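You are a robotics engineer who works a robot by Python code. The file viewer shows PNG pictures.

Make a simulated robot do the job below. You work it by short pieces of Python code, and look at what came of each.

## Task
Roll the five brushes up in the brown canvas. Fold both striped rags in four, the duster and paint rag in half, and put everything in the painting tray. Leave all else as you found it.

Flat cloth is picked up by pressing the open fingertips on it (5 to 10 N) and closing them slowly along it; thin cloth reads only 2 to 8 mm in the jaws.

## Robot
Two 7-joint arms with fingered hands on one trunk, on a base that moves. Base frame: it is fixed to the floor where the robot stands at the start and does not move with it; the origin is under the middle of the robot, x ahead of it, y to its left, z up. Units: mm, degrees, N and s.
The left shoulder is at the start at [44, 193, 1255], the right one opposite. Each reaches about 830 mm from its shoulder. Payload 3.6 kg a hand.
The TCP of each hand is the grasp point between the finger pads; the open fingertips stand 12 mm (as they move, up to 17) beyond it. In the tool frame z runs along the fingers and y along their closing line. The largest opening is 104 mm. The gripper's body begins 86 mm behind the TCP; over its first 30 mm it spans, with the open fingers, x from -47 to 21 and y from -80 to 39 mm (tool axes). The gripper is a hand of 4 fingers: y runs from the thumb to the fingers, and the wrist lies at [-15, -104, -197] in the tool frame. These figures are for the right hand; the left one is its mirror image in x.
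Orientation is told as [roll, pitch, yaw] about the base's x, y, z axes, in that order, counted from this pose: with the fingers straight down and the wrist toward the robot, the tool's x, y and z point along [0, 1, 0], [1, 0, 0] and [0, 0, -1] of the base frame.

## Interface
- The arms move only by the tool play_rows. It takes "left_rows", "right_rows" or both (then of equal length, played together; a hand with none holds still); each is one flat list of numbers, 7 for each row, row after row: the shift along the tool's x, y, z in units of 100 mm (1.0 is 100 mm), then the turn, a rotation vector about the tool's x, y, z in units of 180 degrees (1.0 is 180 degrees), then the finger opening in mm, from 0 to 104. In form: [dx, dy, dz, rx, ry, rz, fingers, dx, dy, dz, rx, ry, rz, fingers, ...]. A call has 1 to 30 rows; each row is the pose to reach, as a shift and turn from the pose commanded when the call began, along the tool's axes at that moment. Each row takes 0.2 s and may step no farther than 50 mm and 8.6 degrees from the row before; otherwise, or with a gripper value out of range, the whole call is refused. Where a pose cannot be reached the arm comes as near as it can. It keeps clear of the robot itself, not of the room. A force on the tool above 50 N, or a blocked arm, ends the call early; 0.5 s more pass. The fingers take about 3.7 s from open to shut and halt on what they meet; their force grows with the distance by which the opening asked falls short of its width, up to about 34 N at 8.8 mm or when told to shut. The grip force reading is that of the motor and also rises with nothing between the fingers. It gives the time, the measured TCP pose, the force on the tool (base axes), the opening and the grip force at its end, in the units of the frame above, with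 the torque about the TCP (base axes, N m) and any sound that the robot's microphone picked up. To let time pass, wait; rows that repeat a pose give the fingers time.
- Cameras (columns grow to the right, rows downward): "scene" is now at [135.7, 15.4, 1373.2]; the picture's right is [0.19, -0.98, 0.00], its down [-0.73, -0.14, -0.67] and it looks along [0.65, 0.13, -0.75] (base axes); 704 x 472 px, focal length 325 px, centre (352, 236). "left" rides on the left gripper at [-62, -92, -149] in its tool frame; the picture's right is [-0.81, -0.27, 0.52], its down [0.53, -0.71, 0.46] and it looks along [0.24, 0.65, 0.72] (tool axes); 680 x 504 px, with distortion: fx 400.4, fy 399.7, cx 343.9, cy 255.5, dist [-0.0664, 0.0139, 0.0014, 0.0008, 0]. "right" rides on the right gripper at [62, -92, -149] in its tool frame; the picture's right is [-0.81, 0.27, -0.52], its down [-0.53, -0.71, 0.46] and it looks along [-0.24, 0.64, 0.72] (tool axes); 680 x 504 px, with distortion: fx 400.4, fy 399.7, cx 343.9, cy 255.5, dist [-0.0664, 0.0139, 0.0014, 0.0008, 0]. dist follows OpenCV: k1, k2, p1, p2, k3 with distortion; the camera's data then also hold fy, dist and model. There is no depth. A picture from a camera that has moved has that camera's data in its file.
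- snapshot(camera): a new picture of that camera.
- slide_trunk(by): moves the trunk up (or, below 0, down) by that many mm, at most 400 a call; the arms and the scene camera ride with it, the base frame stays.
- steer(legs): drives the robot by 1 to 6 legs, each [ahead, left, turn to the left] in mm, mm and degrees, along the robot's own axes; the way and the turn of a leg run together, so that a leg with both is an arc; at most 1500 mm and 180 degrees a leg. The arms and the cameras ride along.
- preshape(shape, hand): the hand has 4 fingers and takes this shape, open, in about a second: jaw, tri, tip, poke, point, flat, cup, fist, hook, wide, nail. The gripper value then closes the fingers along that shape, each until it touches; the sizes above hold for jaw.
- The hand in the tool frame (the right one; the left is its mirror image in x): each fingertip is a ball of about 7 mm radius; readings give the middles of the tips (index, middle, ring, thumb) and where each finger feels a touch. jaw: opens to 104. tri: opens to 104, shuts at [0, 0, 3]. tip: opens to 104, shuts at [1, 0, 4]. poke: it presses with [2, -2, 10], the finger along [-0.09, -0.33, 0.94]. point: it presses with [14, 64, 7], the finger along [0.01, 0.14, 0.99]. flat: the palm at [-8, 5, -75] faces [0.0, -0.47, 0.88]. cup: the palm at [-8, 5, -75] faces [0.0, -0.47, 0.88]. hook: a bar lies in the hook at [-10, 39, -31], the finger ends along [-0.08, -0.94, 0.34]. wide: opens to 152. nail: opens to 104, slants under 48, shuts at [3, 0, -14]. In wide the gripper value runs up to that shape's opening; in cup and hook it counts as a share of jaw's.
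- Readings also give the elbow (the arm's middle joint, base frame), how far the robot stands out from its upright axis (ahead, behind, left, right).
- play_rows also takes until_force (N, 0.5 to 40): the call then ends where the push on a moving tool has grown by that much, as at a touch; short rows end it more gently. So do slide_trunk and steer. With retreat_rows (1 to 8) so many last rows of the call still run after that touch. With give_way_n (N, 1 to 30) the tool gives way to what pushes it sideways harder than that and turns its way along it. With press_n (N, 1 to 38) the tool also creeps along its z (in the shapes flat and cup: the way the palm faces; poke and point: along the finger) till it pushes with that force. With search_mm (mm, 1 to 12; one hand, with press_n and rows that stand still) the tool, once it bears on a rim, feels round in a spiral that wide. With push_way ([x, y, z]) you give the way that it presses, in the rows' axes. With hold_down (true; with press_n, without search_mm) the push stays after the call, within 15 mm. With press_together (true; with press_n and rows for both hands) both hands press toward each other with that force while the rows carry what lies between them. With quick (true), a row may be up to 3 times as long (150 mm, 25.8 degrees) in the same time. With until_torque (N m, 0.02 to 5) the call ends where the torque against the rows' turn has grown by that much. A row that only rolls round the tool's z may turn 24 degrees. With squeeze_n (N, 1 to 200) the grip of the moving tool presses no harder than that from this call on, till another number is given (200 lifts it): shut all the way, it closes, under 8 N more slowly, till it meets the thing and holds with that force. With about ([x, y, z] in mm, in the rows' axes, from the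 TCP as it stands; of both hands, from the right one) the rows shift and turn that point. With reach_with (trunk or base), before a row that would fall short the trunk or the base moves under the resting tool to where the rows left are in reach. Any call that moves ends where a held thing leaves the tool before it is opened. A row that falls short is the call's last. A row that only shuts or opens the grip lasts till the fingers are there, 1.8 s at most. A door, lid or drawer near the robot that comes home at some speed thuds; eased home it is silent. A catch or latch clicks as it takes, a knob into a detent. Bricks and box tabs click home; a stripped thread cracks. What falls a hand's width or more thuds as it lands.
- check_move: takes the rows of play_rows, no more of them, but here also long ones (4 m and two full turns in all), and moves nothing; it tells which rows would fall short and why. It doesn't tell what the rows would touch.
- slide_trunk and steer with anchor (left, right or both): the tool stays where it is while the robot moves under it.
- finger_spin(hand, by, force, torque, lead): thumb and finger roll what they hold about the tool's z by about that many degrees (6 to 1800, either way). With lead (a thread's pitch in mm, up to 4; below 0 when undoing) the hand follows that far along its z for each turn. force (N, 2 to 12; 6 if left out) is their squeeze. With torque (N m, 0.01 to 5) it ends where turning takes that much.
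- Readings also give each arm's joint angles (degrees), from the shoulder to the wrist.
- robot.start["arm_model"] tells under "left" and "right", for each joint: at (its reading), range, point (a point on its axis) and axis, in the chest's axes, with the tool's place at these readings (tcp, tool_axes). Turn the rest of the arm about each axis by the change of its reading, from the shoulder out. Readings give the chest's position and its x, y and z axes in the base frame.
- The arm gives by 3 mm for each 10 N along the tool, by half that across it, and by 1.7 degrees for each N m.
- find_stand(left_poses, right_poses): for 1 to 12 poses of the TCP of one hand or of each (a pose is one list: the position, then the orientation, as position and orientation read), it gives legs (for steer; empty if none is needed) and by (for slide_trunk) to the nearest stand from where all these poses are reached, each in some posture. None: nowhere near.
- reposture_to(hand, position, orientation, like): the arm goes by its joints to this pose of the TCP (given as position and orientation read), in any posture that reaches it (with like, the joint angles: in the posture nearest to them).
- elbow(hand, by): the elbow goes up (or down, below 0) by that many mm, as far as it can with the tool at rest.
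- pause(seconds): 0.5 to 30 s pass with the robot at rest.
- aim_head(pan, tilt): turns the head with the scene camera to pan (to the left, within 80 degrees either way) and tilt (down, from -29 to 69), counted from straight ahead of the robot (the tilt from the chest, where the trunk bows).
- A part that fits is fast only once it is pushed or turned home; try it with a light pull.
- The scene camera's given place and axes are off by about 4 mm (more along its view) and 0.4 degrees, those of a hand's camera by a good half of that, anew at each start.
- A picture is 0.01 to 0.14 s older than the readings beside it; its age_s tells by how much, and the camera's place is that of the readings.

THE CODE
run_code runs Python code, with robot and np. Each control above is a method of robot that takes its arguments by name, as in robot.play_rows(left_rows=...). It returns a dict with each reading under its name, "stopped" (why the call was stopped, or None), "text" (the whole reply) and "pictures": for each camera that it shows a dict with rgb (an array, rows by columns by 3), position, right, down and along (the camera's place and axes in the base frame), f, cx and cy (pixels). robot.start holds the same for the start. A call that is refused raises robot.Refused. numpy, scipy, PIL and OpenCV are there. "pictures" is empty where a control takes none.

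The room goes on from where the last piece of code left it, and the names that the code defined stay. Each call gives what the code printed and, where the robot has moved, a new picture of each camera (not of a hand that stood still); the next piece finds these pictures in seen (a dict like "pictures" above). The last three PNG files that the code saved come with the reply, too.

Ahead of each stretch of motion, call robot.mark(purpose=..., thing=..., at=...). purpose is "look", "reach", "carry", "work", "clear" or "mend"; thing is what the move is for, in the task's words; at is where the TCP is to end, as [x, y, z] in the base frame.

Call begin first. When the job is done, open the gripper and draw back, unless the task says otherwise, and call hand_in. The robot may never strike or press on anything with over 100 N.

Request:
begin()

```text
The code runs in /workdir/runs/start0.
clock: 0.0
left_position: [512.2, 200.9, 1130.0]
left_orientation: [-0.1, 0.0, 0.0]
left_force: [0.0, 0.0, 0.0]
left_moment: [0.0, 0.0, 0.0]
left_gripper_width: 103.6
left_grip_force: 0.1
left_shape: jaw
left_fingertips: [[-6.3, 58.4, 3.3], [11.7, 59.2, 3.5], [28.1, 60.2, 0.4], [-0.8, -58.9, 2.0]]
left_joint angles: [84.8, 49.1, -44.7, 115.2, 54.8, -97.6, 48.3]
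left_elbow: [254.0, 415.0, 1184.0]
right_position: [322.0, -427.6, 1035.6]
right_orientation: [0.1, 0.0, -0.1]
right_force: [0.0, 0.0, 0.0]
right_moment: [0.0, 0.0, 0.0]
right_gripper_width: 103.6
right_grip_force: 0.1
right_shape: jaw
right_fingertips: [[6.3, 57.8, 2.9], [-11.0, 59.3, 3.9], [-28.4, 59.0, 0.1], [-0.6, -59.1, 1.7]]
right_joint angles: [-4.7, 46.4, 51.2, 130.5, 64.3, -90.9, 3.7]
right_elbow: [-18.0, -434.0, 1065.0]
trunk travel left (down, up): [-480.0, 56.0]
robot x, y, heading: [0.2, 2.4, -0.2]
stands out: [590.0, 260.0, 490.0, 510.0]
chest position: [25.5, 0.0, 1261.2]
chest axes: [[0.9461, 0.0, -0.324], [0.0, 1.0, 0.0], [0.324, 0.0, 0.9461]]
head pan, tilt: [11.1, 48.2]
at 0 s; pictures: scene, right, left
```

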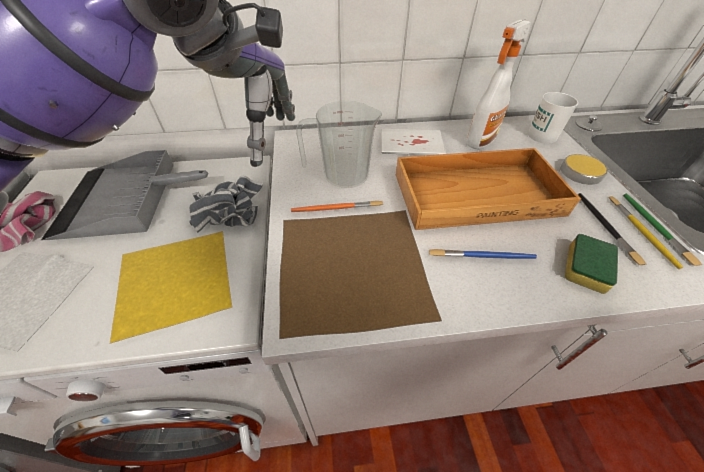

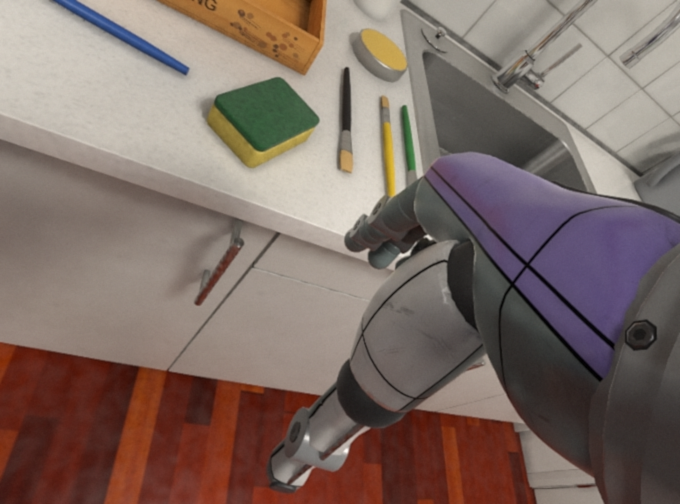

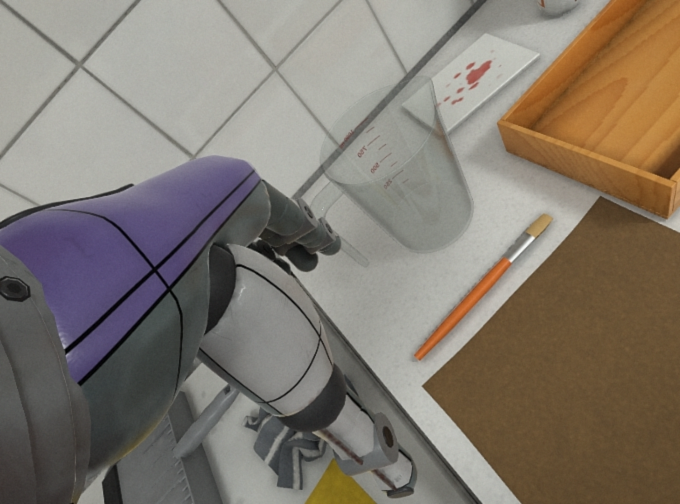

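```python
import numpy as np, cv2, os
from PIL import Image
print(os.getcwd())
S=robot.start
print(S.keys())
for k,p in S['pictures'].items():
    print(k,{kk:(vv if kk!='rgb' else vv.shape) for kk,vv in p.items()})
print(S['arm_model'])
im=S['pictures']['scene']['rgb']
Image.fromarray(im).resize((1408,944),Image.LANCZOS).save('s0.png')
print([m for m in dir(robot) if not m.startswith('_')])
```

```text
/workdir/runs/start0
dict_keys(['stopped', 'text', 'clock', 'left_position', 'left_orientation', 'left_force', 'left_moment', 'left_gripper_width', 'left_grip_force', 'left_shape', 'left_fingertips', 'left_joint angles', 'left_elbow', 'right_position', 'right_orientation', 'right_force', 'right_moment', 'right_gripper_width', 'right_grip_force', 'right_shape', 'right_fingertips', 'right_joint angles', 'right_elbow', 'trunk travel left (down, up)', 'robot x, y, heading', 'stands out', 'chest position', 'chest axes', 'head pan, tilt', 'pictures', 'arm_model'])
scene {'position': array([ 135.7,   15.4, 1373.2]), 'right': array([ 0.193 , -0.9812,  0.    ]), 'down': array([-0.7313, -0.1439, -0.6667]), 'along': array([ 0.6542,  0.1287, -0.7453]), 'f': 325.4, 'cx': 352.0, 'cy': 236.0, 'age_s': 0.022, 'rgb': (472, 704, 3)}
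right {'position': array([ 229.9, -366.2, 1184.7]), 'right': array([ 0.2735, -0.8115,  0.5165]), 'down': array([-0.7138, -0.5312, -0.4565]), 'along': array([ 0.6448, -0.2438, -0.7244]), 'f': 400.4, 'cx': 343.9, 'cy': 255.5, 'fy': 399.7, 'dist': array([-0.0664,  0.0139,  0.0014,  0.0008,  0.    ]), 'model': 'radial', 'age_s': 0.03, 'rgb': (504, 680, 3)}
left {'position': array([ 418.4,  138.8, 1278.6]), 'right': array([-0.2741, -0.811 , -0.5168]), 'down': array([-0.7131,  0.532 , -0.4566]), 'along': array([ 0.6452,  0.2434, -0.7242]), 'f': 400.4, 'cx': 343.9, 'cy': 255.5, 'fy': 399.7, 'dist': array([-0.0664,  0.0139,  0.0014,  0.0008,  0.    ]), 'model': 'radial', 'age_s': 0.033, 'rgb': (504, 680, 3)}
{'left': {'at': [84.77, 49.05, -44.73, 115.24, 54.8, -97.62, 48.27], 'range': [[-66.0, 170.0], [-23.0, 147.0], [-147.0, 147.0], [2.0, 144.0], [-164.0, 164.0], [-115.0, 115.0], [-172.0, 172.0]], 'point': [[20.0, 124.6, 0.0], [20.0, 192.6, 0.0], [81.1, 263.3, -5.6], [240.9, 414.8, 0.6], [289.4, 360.9, 64.5], [340.1, 216.1, 186.2], [385.7, 216.0, 155.4]], 'axis': [[0.0, -1.0, 0.0], [0.0911, 0.0, 0.9958], [-0.6526, -0.7553, 0.0597], [0.4703, -0.4656, -0.7497], [-0.2591, 0.7392, -0.6216], [-0.4183, -0.666, -0.6177], [-0.8285, 0.001, 0.5599]], 'slides': [False, False, False, False, False, False, False], 'tcp': [503.0, 200.9, 33.6], 'tool_axes': [[0.0006, 1.0, -0.0009], [0.9458, -0.0003, 0.3247], [0.3247, -0.0011, -0.9458]]}, 'right': {'at': [-4.65, 46.37, 51.16, 130.52, 64.33, -90.9, 3.68], 'range': [[-66.0, 170.0], [-23.0, 147.0], [-147.0, 147.0], [2.0, 144.0], [-164.0, 164.0], [-115.0, 115.0], [-172.0, 172.0]], 'point': [[20.0, -124.6, 0.0], [20.0, -192.6, 0.0], [14.8, -260.4, -64.4], [22.1, -434.1, -199.7], [83.9, -454.6, -128.3], [190.9, -442.6, 35.3], [236.4, -442.6, 4.5]], 'axis':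 [[0.0, -1.0, 0.0], [-0.9967, 0.0, 0.0811], [-0.056, -0.7238, -0.6878], [-0.7395, -0.4328, 0.5156], [0.5463, 0.0616, 0.8353], [0.0341, -0.9981, 0.0513], [0.8283, -0.0005, -0.5604]], 'slides': [False, False, False, False, False, False, False], 'tcp': [353.7, -427.6, -117.4], 'tool_axes': [[0.0018, 1.0, 0.0018], [0.946, -0.0023, 0.3242], [0.3242, 0.0011, -0.946]]}}
['Refused', 'start']
at 0 s; pictures: s0.png
```

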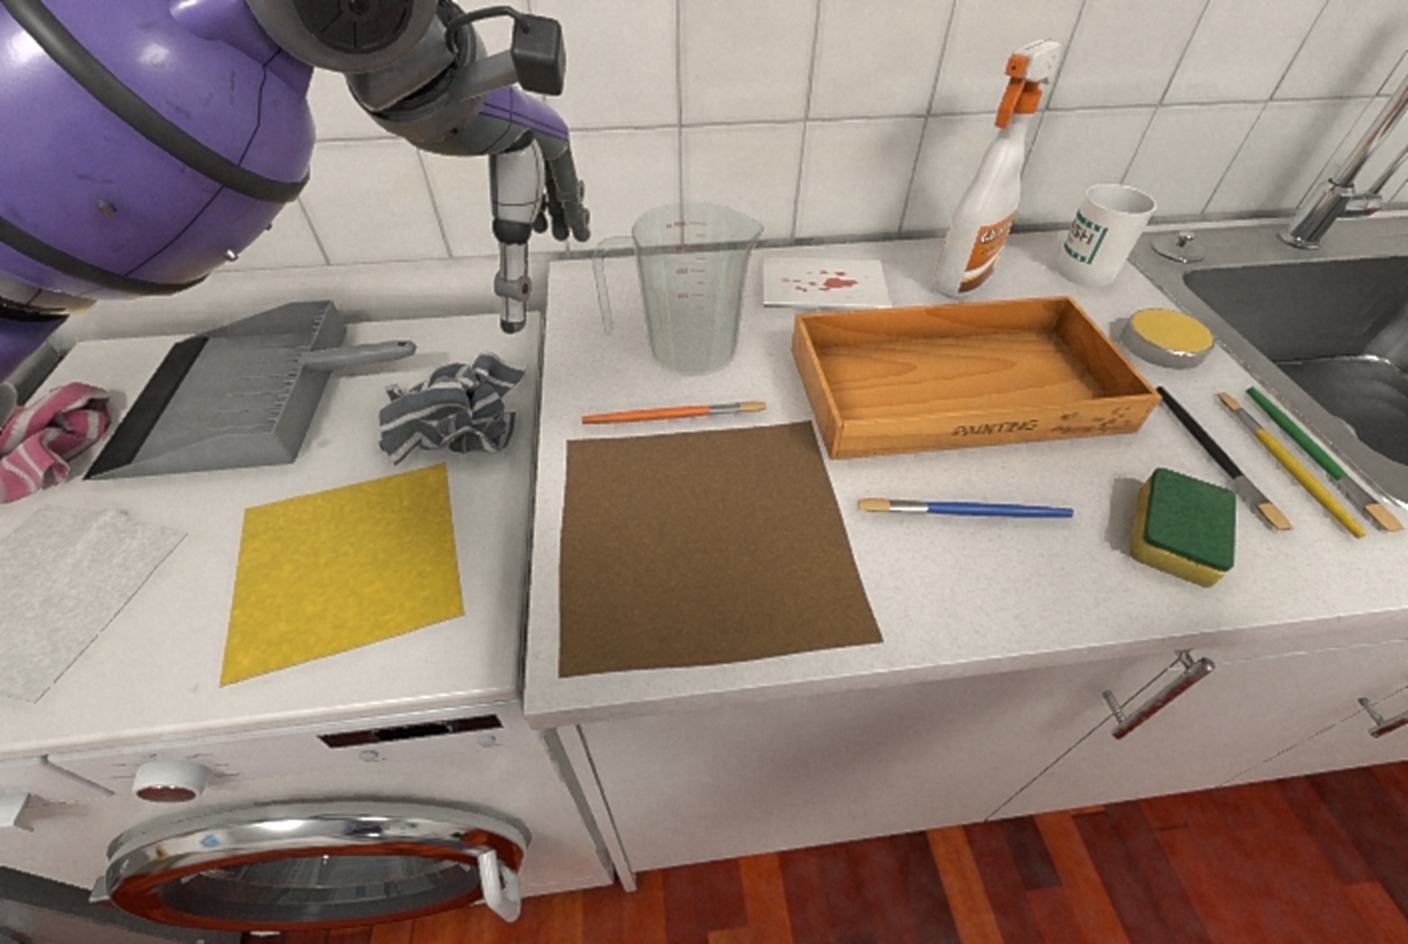

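```python
from scipy.spatial.transform import Rotation as Rot
def ray(p,u,v):
    if 'dist' in p:
        K=np.array([[p['f'],0,p['cx']],[0,p.get('fy',p['f']),p['cy']],[0,0,1]])
        x,y=cv2.undistortPoints(np.array([[[u,v]]],float),K,np.array(p['dist'],float))[0,0]
    else:
        x=(u-p['cx'])/p['f']; y=(v-p['cy'])/p['f']
    d=np.array(p['along'])+x*np.array(p['right'])+y*np.array(p['down'])
    return np.array(p['position'],float), d/np.linalg.norm(d)
def onz(p,u,v,z):
    o,d=ray(p,u,v); return o+d*(z-o[2])/d[2]
def tri(*obs):
    A=np.zeros((3,3));b=np.zeros(3);rs=[]
    for p,u,v in obs:
        o,d=ray(p,u,v);M=np.eye(3)-np.outer(d,d);A+=M;b+=M@o;rs.append((o,M))
    X=np.linalg.solve(A,b)
    return X.round(1),[round(float(np.linalg.norm(M@(X-o))),1) for o,M in rs]
def proj(p,X):
    X=np.atleast_2d(np.array(X,float))-np.array(p['position'])
    c=np.stack([X@p['right'],X@p['down'],X@p['along']],1)
    x=c[:,0]/c[:,2];y=c[:,1]/c[:,2]
    if 'dist' in p:
        k1,k2,p1,p2,k3=p['dist'];r2=x*x+y*y;s=1+k1*r2+k2*r2*r2
        x,y=x*s+2*p1*x*y+p2*(r2+2*x*x),y*s+p1*(r2+2*y*y)+2*p2*x*y
    uv=np.stack([p['cx']+p['f']*x,p['cy']+p.get('fy',p['f'])*y],1)
    uv[c[:,2]<=0]=-1e4
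    return uv
def crop(p,box,name,s=4):
    im=Image.fromarray(p['rgb']).crop(box); im=im.resize((im.width*s,im.height*s),Image.BICUBIC)
    a=np.array(im)
    for u in range((box[0]//20+1)*20,box[2],20):
        cv2.line(a,(int((u-box[0]+.5)*s),0),(int((u-box[0]+.5)*s),8),(255,0,0),1);cv2.putText(a,str(u),(int((u-box[0])*s)-12,20),0,0.4,(255,0,0),1)
    for v in range((box[1]//20+1)*20,box[3],20):
        cv2.line(a,(0,int((v-box[1]+.5)*s)),(8,int((v-box[1]+.5)*s)),(255,0,0),1);cv2.putText(a,str(v),(10,int((v-box[1])*s)+5),0,0.4,(255,0,0),1)
    Image.fromarray(a).save(name)
def ortho(p,z,xr,yr,name=None,s=2.0,grid=50,marks=()):
    # top view: up = +x, left = +y
    xs=np.arange(xr[1],xr[0],-1/s);ys=np.arange(yr[1],yr[0],-1/s)
    Y,X=np.meshgrid(ys,xs)
    uv=proj(p,np.stack([X.ravel(),Y.ravel(),np.full(X.size,z)],1)).astype(np.float32)
    a=cv2.remap(p['rgb'],uv[:,0].reshape(X.shape),uv[:,1].reshape(X.shape),cv2.INTER_CUBIC)
    if name is None: return a
    b=a.copy()
    for x in range(int(np.ceil(xr[0]/grid))*grid,int(xr[1]),grid):
        r=int((xr[1]-x)*s);cv2.line(b,(0,r),(b.shape[1],r),(0,255,255),1)
    for y in range(int(np.ceil(yr[0]/grid))*grid,int(yr[1]),grid):
        c=int((yr[1]-y)*s);cv2.line(b,(c,0),(c,b.shape[0]),(0,255,255),1)
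    a=cv2.addWeighted(a,0.72,b,0.28,0)
    for x in range(int(np.ceil(xr[0]/grid))*grid,int(xr[1]),grid):
        cv2.putText(a,str(x),(2,int((xr[1]-x)*s)-2),0,0.42,(255,0,0),1)
    for y in range(int(np.ceil(yr[0]/grid))*grid,int(yr[1]),grid):
        cv2.putText(a,str(y),(int((yr[1]-y)*s)+2,12),0,0.42,(255,0,0),1)
    for m in marks:
        cv2.circle(a,(int((yr[1]-m[1])*s),int((xr[1]-m[0])*s)),4,(255,0,255),1)
    Image.fromarray(a).save(name); return a
P0=S['pictures'];sc,L,R=P0['scene'],P0['left'],P0['right']
print('canvas BL',tri((sc,283.3,219.8),(L,423,385)))
print('canvas BR',tri((sc,405.5,210.8),(L,601,197)))
print('orange end',tri((sc,291.5,209.5),(L,417,358)))
print('orange tip',tri((sc,383,202.7),(L,549,216)))
print('tray FL top',tri((sc,417.5,212.5),(L,672,184)))
print('tray BL top',tri((sc,397.5,157.5),(L,499,123)))
print('tray FL bot',tri((sc,416,229.5),(L,669,218)))
print('blue end',tri((sc,536.5,256.3),(R,188,71)))
print('black end',tri((sc,580,194),(R,346.5,67)))
print('black tip',tri((sc,641,263.5),(R,346,171)))
print('yellow tip',tri((sc,611,197),(R,384,97)))
print('green end',tri((sc,625,194),(R,404,106)))
print('tray FR top',tri((sc,580,198),(R,322,40)))
print('tray FR bot',tri((sc,569,215),(R,304,74)))
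print('yellow rag BR',tri((sc,222.5,231.5),(L,334,458)))
```

```text
canvas BL (array([549.8, 233.4, 919.6]), [0.6, 0.6])
canvas BR (array([629.7,   1.4, 911.4]), [0.4, 0.4])
orange end (array([573. , 224.8, 927.1]), [1.0, 1.0])
orange tip (array([637.8,  49.5, 917.7]), [0.7, 0.7])
tray FL top (array([576.2, -20.1, 963.2]), [1.7, 1.7])
tray BL top (array([736.1,  34.1, 963.4]), [0.6, 0.6])
tray FL bot (array([576.1, -22.4, 916.4]), [0.7, 0.7])
blue end (array([ 557.4, -240.6,  914.2]), [2.2, 2.2])
black end (array([ 753.2, -362.2,  915.9]), [2.9, 2.9])
black tip (array([ 582.6, -425.8,  906.4]), [1.6, 1.6])
yellow tip (array([ 760.5, -427.8,  911.8]), [2.4, 2.4])
green end (array([ 776.2, -460.2,  912.1]), [2.3, 2.3])
tray FR top (array([ 682.3, -323.4,  959.6]), [2.9, 2.9])
tray FR bot (array([ 683.9, -325.5,  911.4]), [1.6, 1.6])
yellow rag BR (array([544.3, 377. , 861.1]), [0.9, 0.9])
at 0 s; pictures: none, as the robot has not moved
```

```python
ortho(sc,912,(300,1050),(-600,330),'o1.png',s=1.5)
ortho(sc,860,(250,950),(200,1000),'o2.png',s=1.5)
```

```text
at 0 s; pictures: o1.png, o2.png
```

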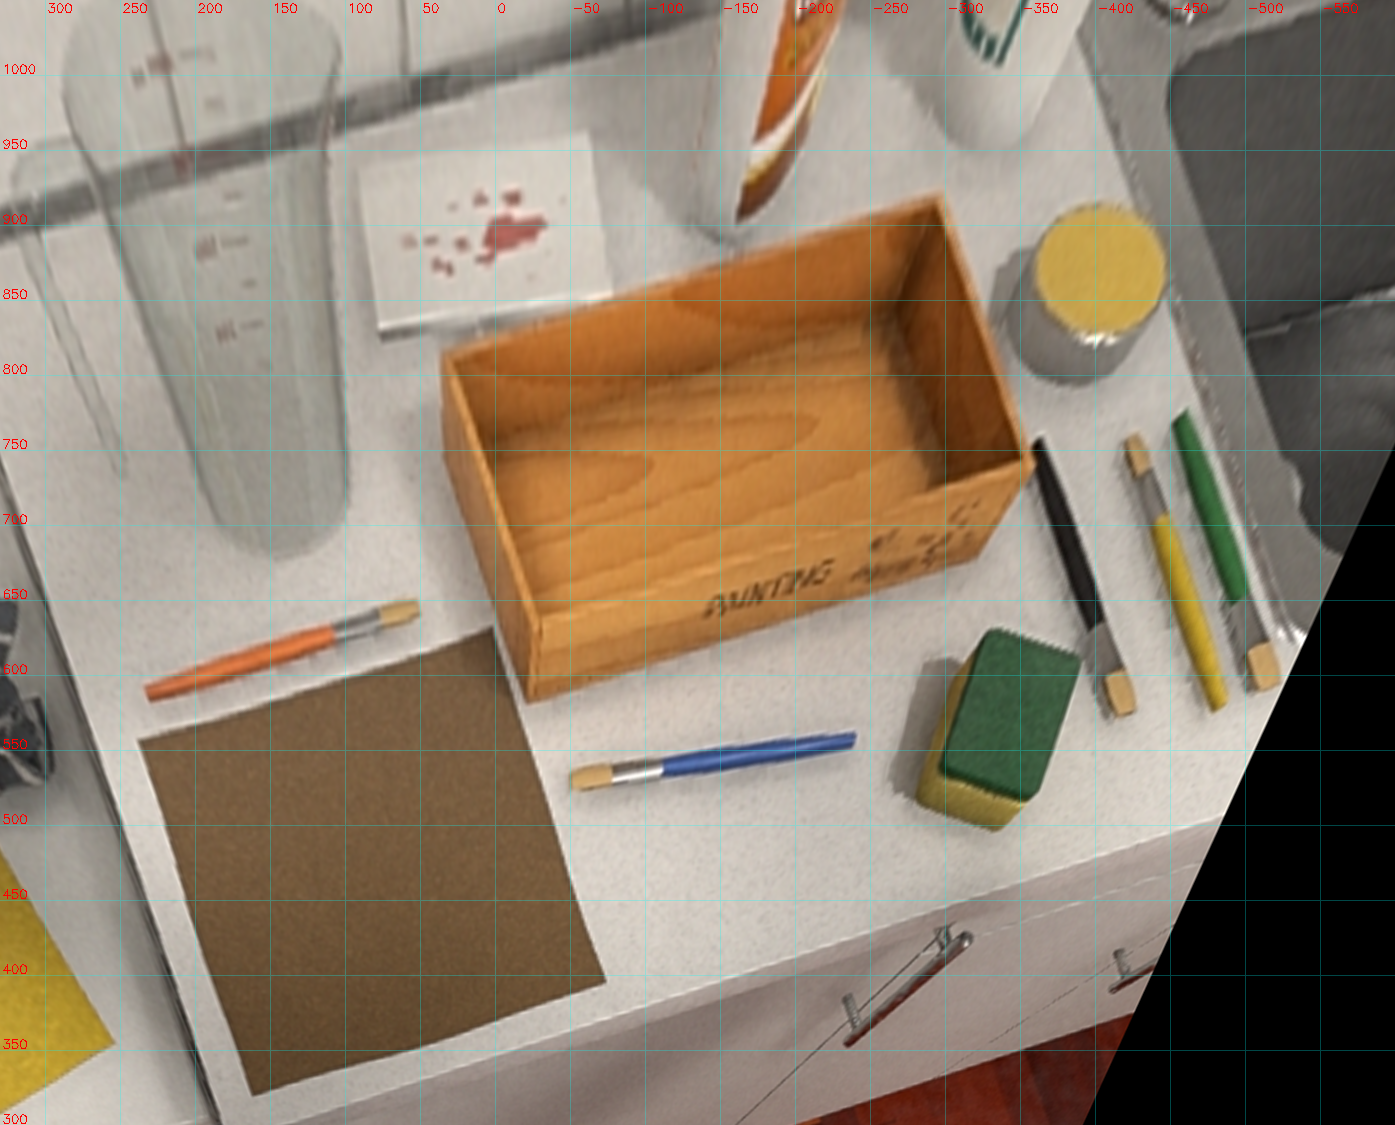

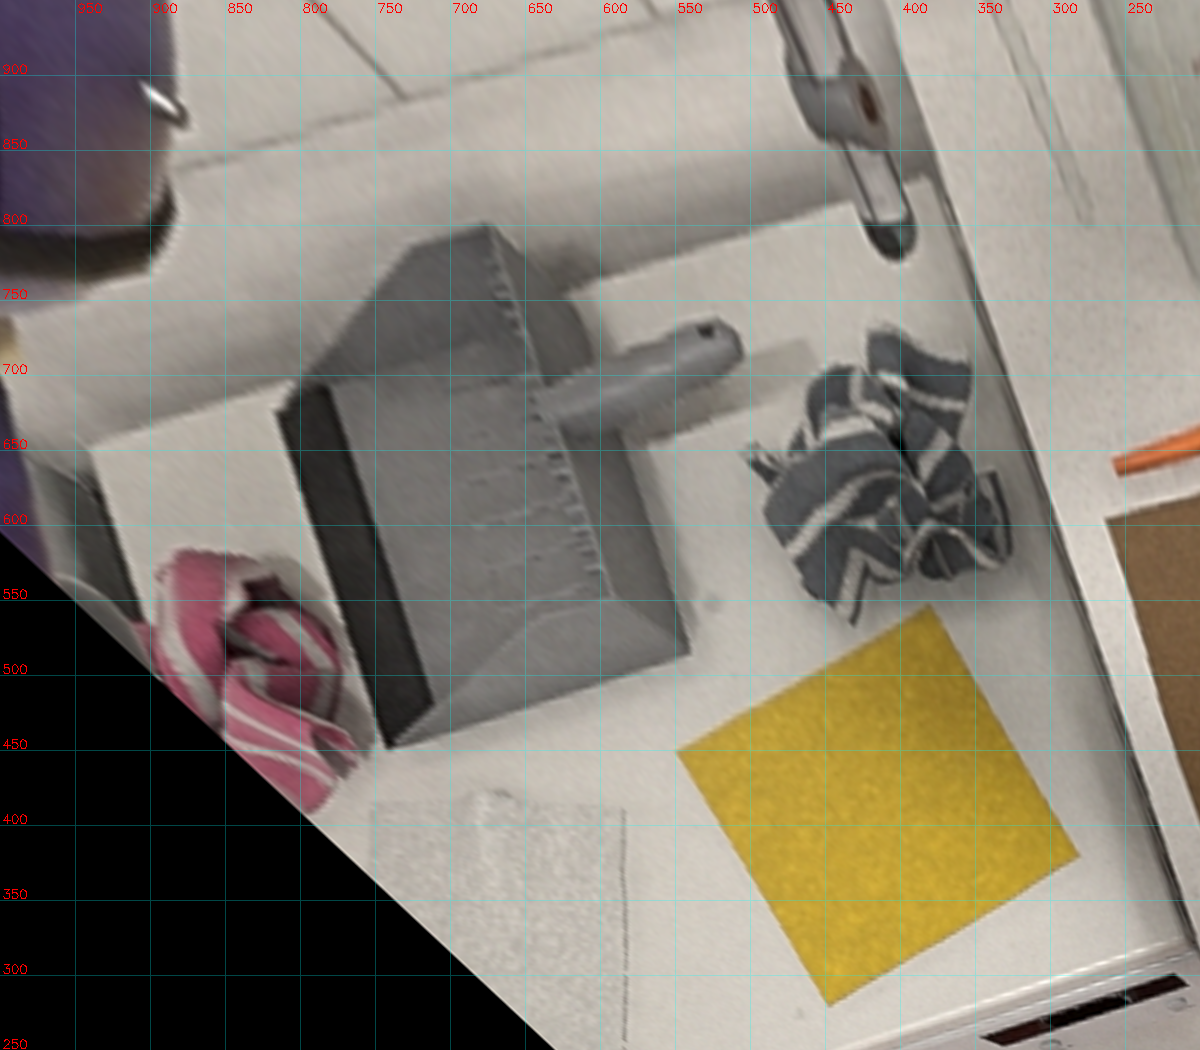

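```python
crop(L,(380,10,580,160),'c1.png',6)
crop(sc,(360,110,470,170),'c2.png',10)
crop(sc,(0,170,280,370),'c3.png',5)
```

```text
at 0 s; pictures: c1.png, c2.png, c3.png
```

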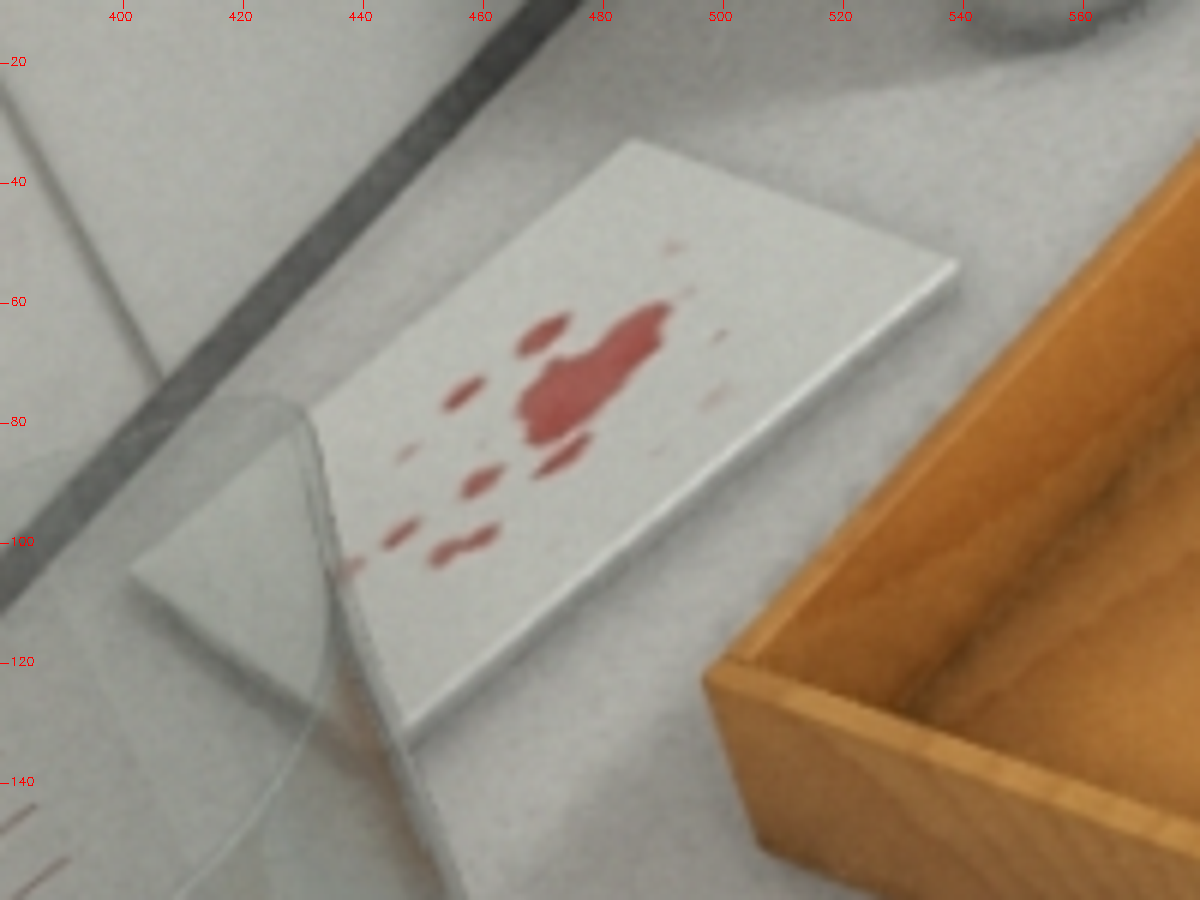

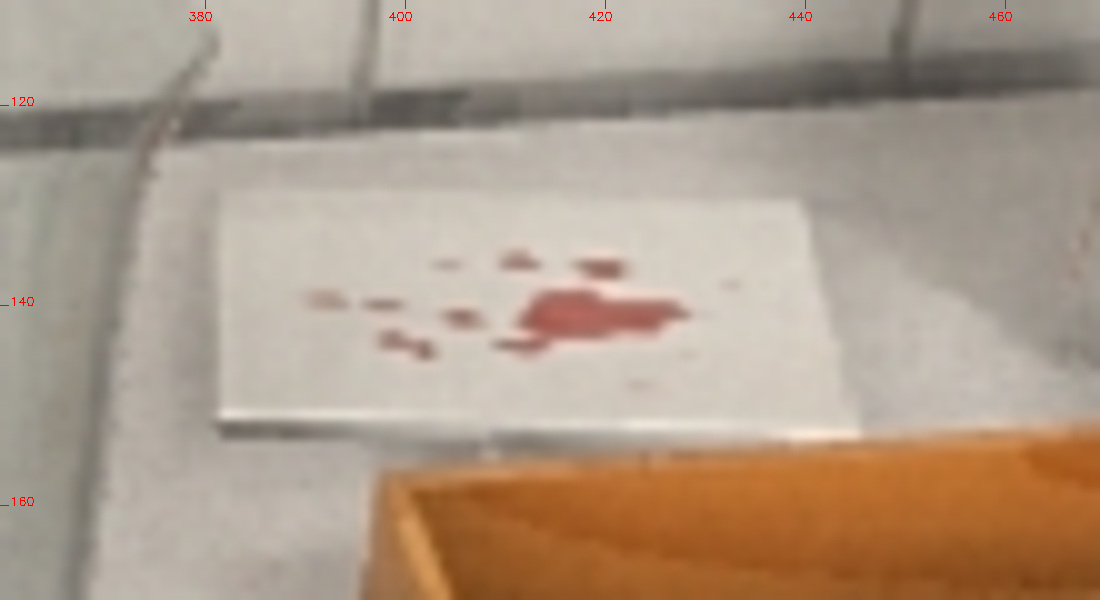

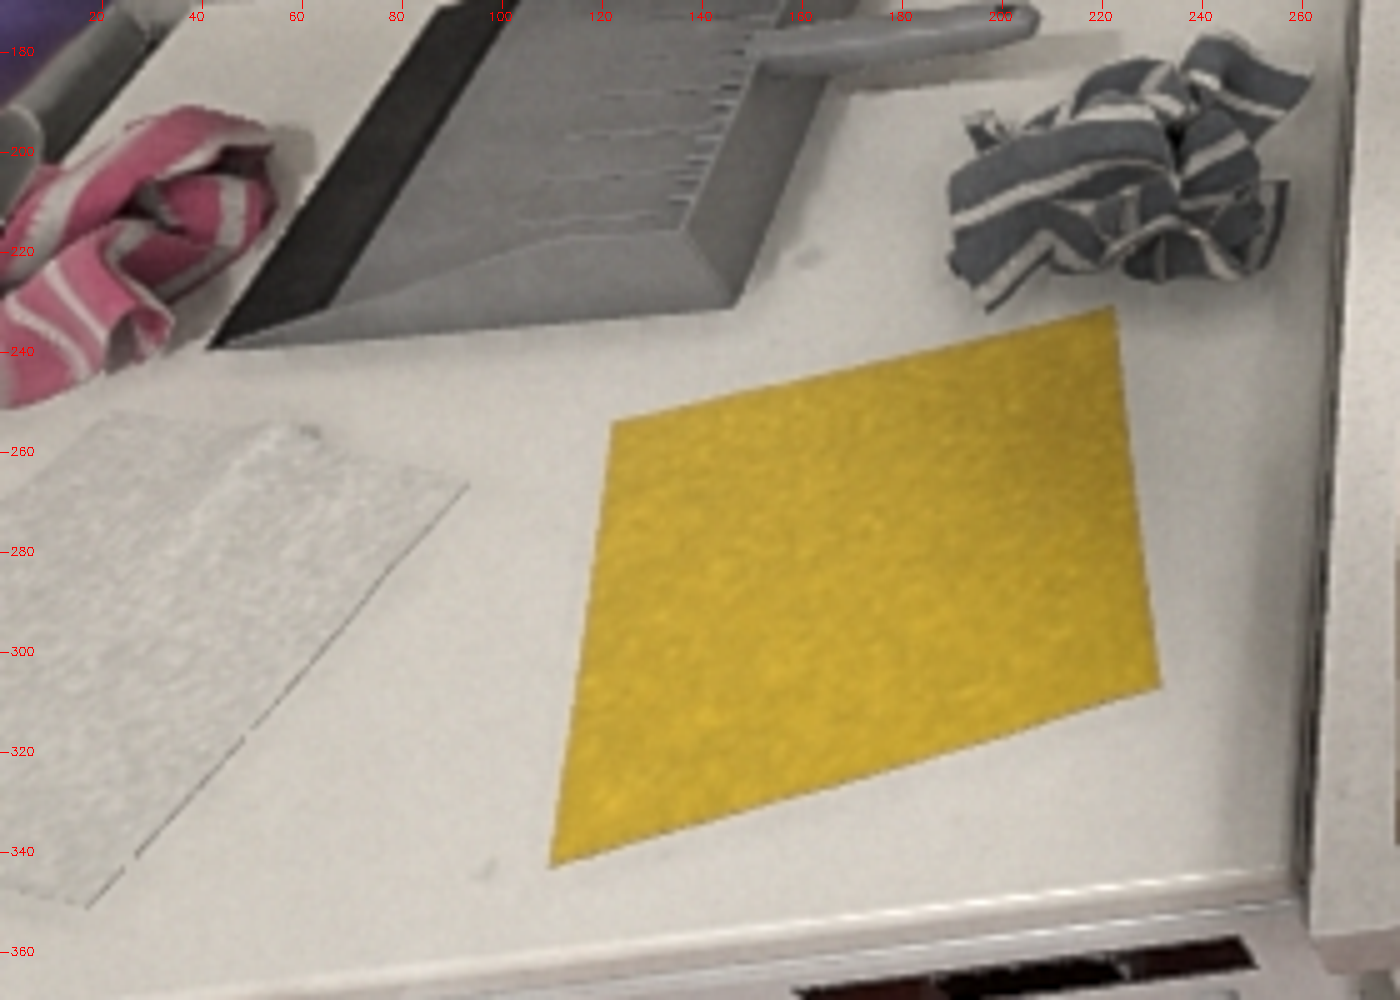

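```python
robot.mark(purpose="look",thing="striped rags, duster and paint rag",at=[512,201,1130])
r=robot.aim_head(pan=55,tilt=48)
print(r['text'])
```

```text
clock: 1.5
left_position: [512.2, 200.9, 1130.0]
left_orientation: [-0.1, 0.0, 0.0]
left_force: [0.0, -0.1, 0.1]
left_moment: [0.01, 0.02, 0.0]
left_gripper_width: 103.6
left_grip_force: 0.0
left_shape: jaw
left_fingertips: [[-6.3, 58.4, 3.3], [11.7, 59.2, 3.5], [28.1, 60.2, 0.4], [-0.8, -58.9, 2.0]]
left_joint angles: [84.8, 49.1, -44.7, 115.2, 54.8, -97.6, 48.3]
left_elbow: [254.0, 415.0, 1184.0]
right_position: [322.0, -427.6, 1035.6]
right_orientation: [0.1, 0.0, -0.1]
right_force: [0.0, 0.0, 0.1]
right_moment: [0.0, 0.0, 0.0]
right_gripper_width: 103.6
right_grip_force: 0.0
right_shape: jaw
right_fingertips: [[6.3, 57.8, 2.9], [-11.0, 59.3, 3.9], [-28.4, 59.0, 0.1], [-0.6, -59.1, 1.7]]
right_joint angles: [-4.7, 46.4, 51.2, 130.5, 64.3, -90.9, 3.7]
right_elbow: [-18.0, -434.0, 1065.0]
trunk travel left (down, up): [-480.0, 56.0]
robot x, y, heading: [0.2, 2.4, -0.2]
stands out: [590.0, 260.0, 490.0, 510.0]
chest position: [25.4, 0.0, 1261.2]
chest axes: [[0.9461, 0.0, -0.324], [0.0, 1.0, 0.0], [0.324, 0.0, 0.9461]]
head pan, tilt: [54.9, 48.1]
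at 2 s; pictures: scene
```

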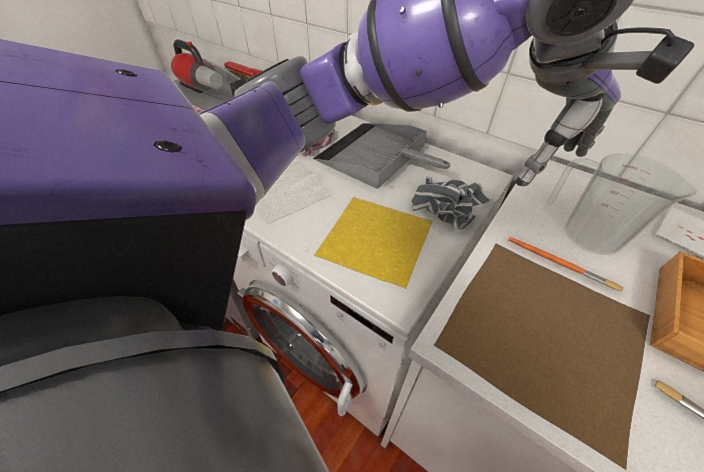

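```python
from scipy.optimize import least_squares
from scipy.spatial.transform import Slerp, RotationSpline
from scipy.interpolate import PchipInterpolator, CubicSpline
a=onz(sc,263,358,912);b=onz(sc,700,305.5,912)
print(a,b,np.degrees(np.arctan2(b[0]-a[0],a[1]-b[1])))
TH=17.7
RC=Rot.from_euler('z',TH,degrees=True).as_matrix()
def B(p): return RC@np.array(p,float)      # counter -> base
def C(p): return RC.T@np.array(p,float)    # base -> counter
def camC(p):
    q=dict(p)
    for k in('position','right','down','along'): q[k]=C(p[k])
    return q
R0=np.array([[0,1,0],[1,0,0],[0,0,-1]],float).T
def ori2R(o): return Rot.from_euler('xyz',o,degrees=True).as_matrix()@R0
def R2ori(Rm): return Rot.from_matrix(Rm@R0.T).as_euler('xyz',degrees=True)
def RT(yaw=0,pitch=0,roll=0):  # tool axes in counter frame; pitch>0: fingers point back toward the wrist side
    return ori2R([roll,pitch,yaw])
AM=S['arm_model']
def fk(h,q):
    m=AM[h];Rm=np.eye(3);t=np.zeros(3);pts=[]
    for i in range(7):
        p=np.array(m['point'][i]);ax=np.array(m['axis'][i]);ax=ax/np.linalg.norm(ax)
        pts.append(Rm@p+t)
        Ri=Rot.from_rotvec(ax*np.radians(q[i]-m['at'][i])).as_matrix()
        t=Rm@(p-Ri@p)+t;Rm=Rm@Ri
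    return Rm@np.array(m['tcp'])+t,Rm@np.array(m['tool_axes']).T,np.array(pts)
st=dict(r)
def chestC(s=None):
    s=s or st
    return C(s['chest position']),RC.T@np.array(s['chest axes']).T
def chest_at(u,v,hd=0,dz=0):
    Rz=Rot.from_euler('z',hd,degrees=True).as_matrix()
    return np.array([u,v,0])+Rz@np.array([25.4,0,1261.2+dz]),Rz@np.array(S['chest axes']).T
def ik(h,p,Rm,q0,ch=None,w=0.02):
    cp,cR=ch or chestC();rg=np.array(AM[h]['range']);q0=np.clip(q0,rg[:,0]+2.1,rg[:,1]-2.1)
    def f(q):
        t,Rr,_=fk(h,q)
        return np.r_[cR@t+cp-p,Rot.from_matrix((cR@Rr)@Rm.T).as_rotvec()*200,w*(q-q0)]
    s=least_squares(f,q0,bounds=(rg[:,0]+2,rg[:,1]-2),max_nfev=60)
    pts=fk(h,s.x)[2]@cR.T+cp
    return s.x.round(0),round(float(np.linalg.norm(s.fun[:6])),1),pts[3].round(0)
scC=camC(sc)
for n,(u,v,z) in dict(cFL=(280,338,913),cFR=(441,320.5,913),cBR=(405.5,210.8,913),cBL=(283.3,219.8,913),edgeL=(263,358,912),edgeR=(700,305.5,912),
   or_end=(291.5,209.5,917),or_tip=(383,202.7,917),bl_tip=(429.5,252.3,917),bl_end=(536.5,256.3,917),bk_end=(580,194,917),bk_tip=(641,263.5,917),ye_tip=(611,197,917),ye_end=(680.5,267.5,917),gr_end=(625,194,917),gr_tip=(696,264,917),
   tFL=(417.5,212.5,962),tBL=(397.5,157.5,962),tFR=(580,198,962),tBR=(535.5,148.3,962),jug=(347,186,912)).items():
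    print(n,onz(scC,u,v,z).round(0))
print('jug spout',tri((scC,381,114),(camC(L),431,77)))
qR=np.array(st['right_joint angles']);qL=np.array(st['left_joint angles'])
for bv in(-200,-270,-330):
    ch=chest_at(0,bv);print('base v',bv)
    for n,p,y in[('green',(503,-672,925),90),('green',(503,-672,925),-90),('black',(514,-576,925),90),('black',(514,-576,925),-90),('canvas',(430,-66,925),0)]:
        print(' ',n,y,ik('right',np.array(p),RT(y),qR,ch))
```

```text
[287.33766547 174.3985969  912.        ] [ 501.67478115 -478.88784705  912.        ] 18.164175082501433
cFL [354.  56. 913.]
cFR [ 354. -190.  913.]
cBR [ 599. -190.  913.]
cBL [601.  57. 913.]
edgeL [327.  79. 912.]
edgeR [ 332. -609.  912.]
or_end [625.  40. 917.]
or_tip [ 624. -148.  917.]
bl_tip [ 484. -207.  917.]
bl_end [ 454. -394.  917.]
bk_end [ 603. -569.  917.]
bk_tip [ 417. -568.  917.]
ye_tip [ 586. -628.  917.]
ye_end [ 402. -630.  917.]
gr_end [ 592. -664.  917.]
gr_tip [ 405. -663.  917.]
tFL [ 543. -193.  962.]
tBL [ 714. -192.  962.]
tFR [ 546. -509.  962.]
tBR [ 714. -506.  962.]
jug [692. -80. 912.]
jug spout (array([ 725.9, -151.7, 1057.5]), [0.4, 0.4])
base v -200
  green 90 (array([  87.,   40.,  -16.,   11.,   59., -102., -125.]), 14.1, array([ 282., -586., 1189.]))
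  green -90 (array([  50.,   26.,    1.,   81.,  -15., -106.,   71.]), 0.0, array([ 216., -530., 1031.]))
  black 90 (array([  69.,   32.,    1.,   44.,   55., -110., -104.]), 0.1, array([ 267., -557., 1108.]))
  black -90 (array([  51.,   16.,   -4.,   86.,  -23., -113.,   75.]), 0.0, array([ 230., -477., 1017.]))
  canvas 0 (array([ 39., -17., -47.,  97., -24., -97.,  41.]), 0.0, array([ 163., -279.,  988.]))
base v -270
  green 90 (array([  70.,   34.,    2.,   40.,   54., -111., -108.]), 0.1, array([ 264., -638., 1116.]))
  green -90 (array([  49.,   20.,   -3.,   87.,  -20., -112.,   74.]), 0.0, array([ 219., -567., 1016.]))
  black 90 (array([  62.,   28.,   -1.,   61.,   60., -110.,  -90.]), 0.0, array([ 253., -608., 1072.]))
  black -90 (array([  51.,    1.,    0.,   88.,  -40., -113.,   71.]), 0.0, array([ 234., -469., 1005.]))
  canvas 0 (array([ 51., -21., -58.,  82., -15., -97.,  57.]), 0.0, array([ 210., -328., 1025.]))
base v -330
  green 90 (array([  62.,   31.,    0.,   58.,   61., -111.,  -95.]), 0.0, array([ 247., -684., 1078.]))
  green -90 (array([  49.,    6.,    1.,   90.,  -35., -113.,   69.]), 0.0, array([ 225., -558., 1001.]))
  black 90 (array([  59.,   24.,   -4.,   69.,   61., -108.,  -82.]), 0.0, array([ 250., -646., 1053.]))
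  black -90 (array([  51.,   -8.,   -0.,   87.,  -49., -113.,   72.]), 0.0, array([ 233., -478., 1008.]))
  canvas 0 (array([ 83., -21., -90.,  69.,  27., -88.,  90.]), 9.8, array([ 298., -384., 1134.]))
at 2 s; pictures: none, as the robot has not moved
```

```python
for bu,bv,dz in((0,-70,0),(0,-110,0),(0,-110,50),(20,-110,50)):
    ch=chest_at(bu,bv,0,dz);print('base',bu,bv,dz)
    for h,n,p,y,pt in[('right','green',(500,-664,925),-90,0),('right','green up',(500,-664,1000),-90,0),('right','black',(510,-568,925),-90,0),('right','black up',(510,-568,1010),-90,0),('right','canvas',(430,-66,925),0,0),('right','roll',(430,-125,930),0,-40),('right','roll',(450,-125,930),0,45),('left','roll',(430,-10,930),0,-40),('left','roll',(450,-10,930),0,45),('left','orange',(625,-45,925),0,0),('right','edge',(360,-125,925),0,0)]:
        print(' ',h,n,y,pt,ik(h,np.array(p),RT(y,pt),qR if h=='right' else qR*[1,1,-1,1,-1,1,-1],ch))
print(qL,qR)
for h in('left','right'):
    print(h,C(st[h+'_position']),C(st[h+'_elbow']),ik(h,C(st[h+'_position']),RT(-17.7),np.array(st[h+'_joint angles'])))
```

```text
base 0 -70 0
  right green -90 0 (array([ 57.,  36.,   5.,  61.,  -9., -90.,  65.]), 0.0, array([ 223., -447., 1074.]))
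  right green up -90 0 (array([ 62.,  39.,   3.,  66.,  -8., -99.,  60.]), 0.0, array([ 232., -459., 1099.]))
  right black -90 0 (array([  53.,   28.,    2.,   75.,  -14., -102.,   70.]), 0.0, array([ 222., -409., 1042.]))
  right black up -90 0 (array([  62.,   43.,  -17.,   81.,    8., -113.,   79.]), 0.1, array([ 224., -471., 1105.]))
  right canvas 0 0 (array([  39.,    5.,  -43.,  118.,   -8., -102.,   41.]), 0.3, array([ 172., -272.,  969.]))
  right roll 0 -40 (array([ -9., -21., -14., 126., -21., -24.,  -4.]), 0.1, array([ -65., -144.,  986.]))
  right roll 0 45 (array([  70.,   14.,  -47.,   79.,   51., -113.,   45.]), 0.0, array([ 297., -318., 1077.]))
  left roll 0 -40 (array([ 10.,  18., -40., 127., -50., -54.,  56.]), 0.0, array([ 21., 203., 953.]))
  left roll 0 45 (array([  70.,   15.,  -47.,   80.,   51., -113.,   45.]), 0.0, array([ 296.,  182., 1078.]))
  left orange 0 0 (array([ 58., -10., -16.,  73.,  -9., -78.,  18.]), 0.0, array([ 260.,   61., 1036.]))
  right edge 0 0 (array([  18.,    3.,  -31.,  136.,  -17., -102.,   24.]), 0.0, array([  67., -265.,  942.]))
base 0 -110 0
  right green -90 0 (array([ 54.,  33.,   4.,  69., -11., -96.,  67.]), 0.0, array([ 217., -473., 1056.]))
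  right green up -90 0 (array([  59.,   36.,    3.,   74.,   -9., -105.,   63.]), 0.0, array([ 229., -487., 1082.]))
  right black -90 0 (array([  52.,   24.,   -0.,   80.,  -16., -106.,   72.]), 0.0, array([ 222., -432., 1031.]))
  right black up -90 0 (array([  73.,   53.,  -44.,   85.,   30., -113.,   99.]), 0.1, array([ 221., -541., 1153.]))
  right canvas 0 0 (array([ 34.,  -8., -39., 113., -20., -99.,  32.]), 0.0, array([ 145., -242.,  964.]))
  right roll 0 -40 (array([ -8., -21., -21., 122., -41., -24.,  13.]), 0.1, array([ -62., -181.,  986.]))
  right roll 0 45 (array([  71.,    8.,  -47.,   75.,   48., -113.,   47.]), 0.0, array([ 302., -324., 1078.]))
  left roll 0 -40 (array([  7.,  24., -34., 129., -45., -51.,  57.]), 0.0, array([ 10., 194., 964.]))
  left roll 0 45 (array([  69.,   20.,  -46.,   82.,   53., -113.,   42.]), 0.0, array([ 288.,  171., 1078.]))
  left orange 0 0 (array([ 57.,  -5., -14.,  77.,  -5., -79.,  15.]), 0.0, array([ 258.,   46., 1028.]))
  right edge 0 0 (array([  20.,   -1.,  -37.,  132.,  -22., -102.,   27.]), 0.0, array([  74., -278.,  944.]))
base 0 -110 50
  right green -90 0 (array([ 52.,  31.,   5.,  63., -12., -88.,  70.]), 0.0, array([ 213., -463., 1095.]))
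  right green up -90 0 (array([ 55.,  34.,   4.,  71., -10., -99.,  65.]), 0.0, array([ 220., -478., 1114.]))
  right black -90 0 (array([ 49.,  22.,   1.,  75., -18., -99.,  75.]), 0.0, array([ 214., -421., 1069.]))
  right black up -90 0 (array([  54.,   26.,   -1.,   83.,  -16., -111.,   70.]), 0.0, array([ 230., -439., 1092.]))
  right canvas 0 0 (array([ 31.,  -4., -41., 108., -19., -91.,  37.]), 0.1, array([ 131., -261., 1006.]))
  right roll 0 -40 (array([ -8., -21., -17., 114., -49., -15.,  23.]), 0.1, array([ -62., -183., 1035.]))
  right roll 0 45 (array([  61.,   -1.,  -33.,   70.,   26., -113.,   34.]), 0.0, array([ 270., -284., 1088.]))
  left roll 0 -40 (array([  7.,  25., -36., 120., -54., -46.,  69.]), 0.0, array([   7.,  197., 1016.]))
  left roll 0 45 (array([  60.,   13.,  -34.,   78.,   36., -113.,   32.]), 0.0, array([ 263.,  136., 1087.]))
  left orange 0 0 (array([ 54.,  -4., -16.,  71.,  -5., -71.,  17.]), 0.0, array([ 248.,   50., 1068.]))
  right edge 0 0 (array([ 13.,  -2., -34., 126., -24., -89.,  26.]), 0.0, array([  34., -275.,  993.]))
base 20 -110 50
  right green -90 0 (array([ 47.,  31.,   7.,  70., -11., -91.,  69.]), 0.0, array([ 213., -467., 1084.]))
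  right green up -90 0 (array([  50.,   35.,    6.,   78.,   -8., -102.,   65.]), 0.0, array([ 221., -485., 1104.]))
  right black -90 0 (array([  45.,   23.,    2.,   81.,  -17., -101.,   74.]), 0.0, array([ 215., -425., 1059.]))
  right black up -90 0 (array([  50.,   26.,    2.,   89.,  -16., -113.,   68.]), 0.0, array([ 235., -441., 1081.]))
  right canvas 0 0 (array([ 29.,  -2., -43., 111., -20., -92.,  39.]), 0.1, array([ 141., -269., 1003.]))
  right roll 0 -40 (array([-12., -21., -18., 116., -52., -14.,  26.]), 0.1, array([ -62., -182., 1044.]))
  right roll 0 45 (array([  60.,    4.,  -40.,   77.,   34., -113.,   41.]), 0.0, array([ 287., -307., 1084.]))
  left roll 0 -40 (array([  5.,  27., -39., 123., -57., -49.,  72.]), 0.0, array([  17.,  208., 1022.]))
  left roll 0 45 (array([  58.,   17.,  -38.,   84.,   41., -113.,   37.]), 0.0, array([ 275.,  154., 1084.]))
  left orange 0 0 (array([ 51.,  -4., -16.,  78.,  -5., -74.,  18.]), 0.0, array([ 252.,   54., 1055.]))
  right edge 0 0 (array([  9.,  -2., -36., 129., -26., -89.,  26.]), 0.0, array([  35., -276.,  994.]))
[ 84.8  49.1 -44.7 115.2  54.8 -97.6  48.3] [ -4.7  46.4  51.2 130.5  64.3 -90.9   3.7]
left [ 549.03345264   35.66395778 1130.        ] [ 368.14973652  318.13011725 1184.        ] (array([ 85.,  49., -45., 115.,  55., -98.,  48.]), 0.0, array([ 368.,  318., 1184.]))
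right [ 176.75246011 -505.256695   1035.6       ] [-149.0982551  -407.98248777 1065.        ] (array([ -5.,  46.,  51., 131.,  64., -91.,   4.]), 0.0, array([-150., -408., 1065.]))
at 2 s; pictures: none, as the robot has not moved
```

```python
LOG=[]
def upd(r):
    global st
    st=dict(st);st.update({k:v for k,v in r.items() if k not in('pictures','text')});LOG.append({k:v for k,v in r.items() if k!='pictures'});return r
def pose(h):
    return C(st[h+'_position']),RC.T@ori2R(st[h+'_orientation'])
def ypr(Rm):
    e=Rot.from_matrix(Rm@R0.T).as_euler('xyz',degrees=True);return np.round([e[2],e[1],e[0]],1)
def rep(hs=('left','right'),tips=False):
    print('t',st['clock'],'stopped:',st['stopped'])
    for h in hs:
        p,Rm=pose(h)
        print(' ',h,p.round(1),'ypr',ypr(Rm),'w',st[h+'_gripper_width'],'gf',st[h+'_grip_force'],'F',C(st[h+'_force']).round(1),'q',np.round(st[h+'_joint angles']).astype(int).tolist(),'elb',C(st[h+'_elbow']).round())
        if tips: print('    tips',st[h+'_fingertips'],'->',[(p+Rm@np.array(t)).round(1).tolist() for t in st[h+'_fingertips']],{k:v for k,v in LOG[-1].items() if k.startswith(h) and 'touch' in k})
    ex={k:v for k,v in LOG[-1].items() if k not in S and not k.endswith('touch')}
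    if ex: print('  extra',ex)
def mark(purpose,thing,p): robot.mark(purpose=purpose,thing=thing,at=[float(round(x,1)) for x in B(p)])
def plan(tracks,vmax=42,wmax=7.6,n=None,ease=True,gv=7.0):
    # tracks: {hand:[(pos,R,grip),...]} same count for each hand; None keeps the former value
    T={}
    for h,w in tracks.items():
        p,Rm=pose(h);g=GR[h];ps=[p];Rs=[Rm];gs=[g]
        for x in w:
            x=list(x)+[None]*(3-len(x))
            ps.append(ps[-1] if x[0] is None else np.array(x[0],float));Rs.append(Rs[-1] if x[1] is None else x[1]);gs.append(gs[-1] if x[2] is None else x[2])
        T[h]=(np.array(ps),Rot.from_matrix(np.array(Rs)),np.array(gs,float))
    seg=1e-3
    for ps,Rs,gs in T.values():
        seg=np.maximum(seg,np.maximum.reduce([np.linalg.norm(np.diff(ps,axis=0),axis=1)/vmax,np.degrees((Rs[1:]*Rs[:-1].inv()).magnitude())/wmax,np.abs(np.diff(gs))/gv]))
    s=np.r_[0,np.cumsum(seg)]
    N=n or max(2,int(np.ceil(s[-1]+(1.5 if ease else 0))))
    while True:
        if ease and N>=4:
            vv=np.ones(N);vv[0]=vv[-1]=0.45
            if N>=8: vv[1]=vv[-2]=0.85
        else: vv=np.ones(N)
        tt=np.minimum(np.cumsum(vv)/vv.sum()*s[-1],s[-1]);out={};ok=True
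        for h,(ps,Rs,gs) in T.items():
            P=PchipInterpolator(s,ps)(tt);Q=Slerp(s,Rs)(tt);G=np.interp(tt,s,gs)
            dP=np.linalg.norm(np.diff(np.vstack([ps[:1],P]),axis=0),axis=1)
            QQ=Rot.concatenate([Rs[0],Q]);dQ=np.degrees((QQ[1:]*QQ[:-1].inv()).magnitude())
            if dP.max()>49 or dQ.max()>8.4: ok=False
            out[h]=(P,Q.as_matrix(),G)
        if ok: return out
        N+=1
def torows(h,P,Q,G,base=None):
    p0,Rb=base or pose(h);rows=[]
    for p,q,g in zip(P,Q,G):
        rows+=list(Rb.T@(p-p0)/100)+list(Rot.from_matrix(Rb.T@q).as_rotvec()/np.pi)+[float(np.clip(g,0,152))]
    return [float(x) for x in rows]
GR={'left':104.,'right':104.}
def play(out,check=False,**kw):
    N=len(next(iter(out.values()))[0]);k=int(np.ceil(N/30));m=int(np.ceil(N/k));base={h:pose(h) for h in out}
    for i in range(0,N,m):
        a={h+'_rows':torows(h,P[i:i+m],Q[i:i+m],G[i:i+m],base[h]) for h,(P,Q,G) in out.items()}
        if check:
            r=robot.check_move(**a);print(N,'rows;',r['text'][:600]);return r
        r=upd(robot.play_rows(**a,**kw))
        for h,(P,Q,G) in out.items():
            j=min(i+m,N)-1;GR[h]=float(G[j]);base[h]=(P[j],Q[j])
        if r['stopped']: print('STOPPED',r['stopped']);break
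    return r
def go(left=None,right=None,vmax=42,wmax=7.6,n=None,ease=True,gv=7.0,check=False,**kw):
    tr={h:w for h,w in(('left',left),('right',right)) if w}
    return play(plan(tr,vmax,wmax,n,ease,gv),check,**kw)
def still(hs,g,n=1,**kw):
    hs=[hs] if isinstance(hs,str) else hs
    r=upd(robot.play_rows(**{h+'_rows':[0,0,0,0,0,0,float(GR[h] if g is None else g)]*n for h in hs},**kw))
    if g is not None:
        for h in hs: GR[h]=float(g)
    if r['stopped']: print('STOPPED',r['stopped'])
    return r
def snap(c='scene'):
    r=robot.snapshot(camera=c);return camC(r['pictures'][c])
def basepose():
    x,y,hd=st['robot x, y, heading'];p=C([x,y,0]);return round(p[0],1),round(p[1],1),round(hd-TH,1)
mark('reach','brushes',(322,-508,1086))
upd(robot.steer(legs=[[18,-78,17.9]]));rep();print(basepose())
upd(robot.slide_trunk(by=50));rep()
upd(robot.aim_head(pan=-22,tilt=50));print(st['chest position'],st['chest axes'],st['stands out'],st['trunk travel left (down, up)'])
```

```text
t 3.3 stopped: None
  left [ 517.1  124.4 1130.1] ypr [0.2 0.  0. ] w 103.6 gf 0.1 F [ 0.1 -0.3  0.2] q [85, 49, -45, 115, 55, -98, 48] elb [ 258.  338. 1184.]
  right [ 329.1 -504.6 1035.4] ypr [0.1 0.  0.1] w 103.6 gf 0.1 F [ 0.2 -0.3 -0.1] q [-5, 46, 51, 130, 64, -91, 4] elb [ -11. -512. 1065.]
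(np.float64(5.0), np.float64(-77.9), 0.0)
t 4.5 stopped: None
  left [ 517.2  125.1 1178.6] ypr [0.2 0.  0. ] w 103.6 gf 0.1 F [-0.2 -0.3  0.2] q [69, 39, -35, 107, 46, -101, 38] elb [ 244.  301. 1205.]
  right [ 329.2 -504.1 1084.6] ypr [-0.   0.1  0.3] w 103.6 gf 0.0 F [ 0.  -0.6  0.1] q [-8, 50, 42, 126, 61, -89, 6] elb [ -17. -521. 1123.]
[18.4, -75.9, 1310.6] [[0.9411, 0.3042, -0.1474], [-0.3076, 0.9515, 0.0], [0.1402, 0.0453, 0.9891]] [590.0, 260.0, 460.0, 520.0] [-530.0, 6.0]
at 6 s; pictures: scene, right, left
```

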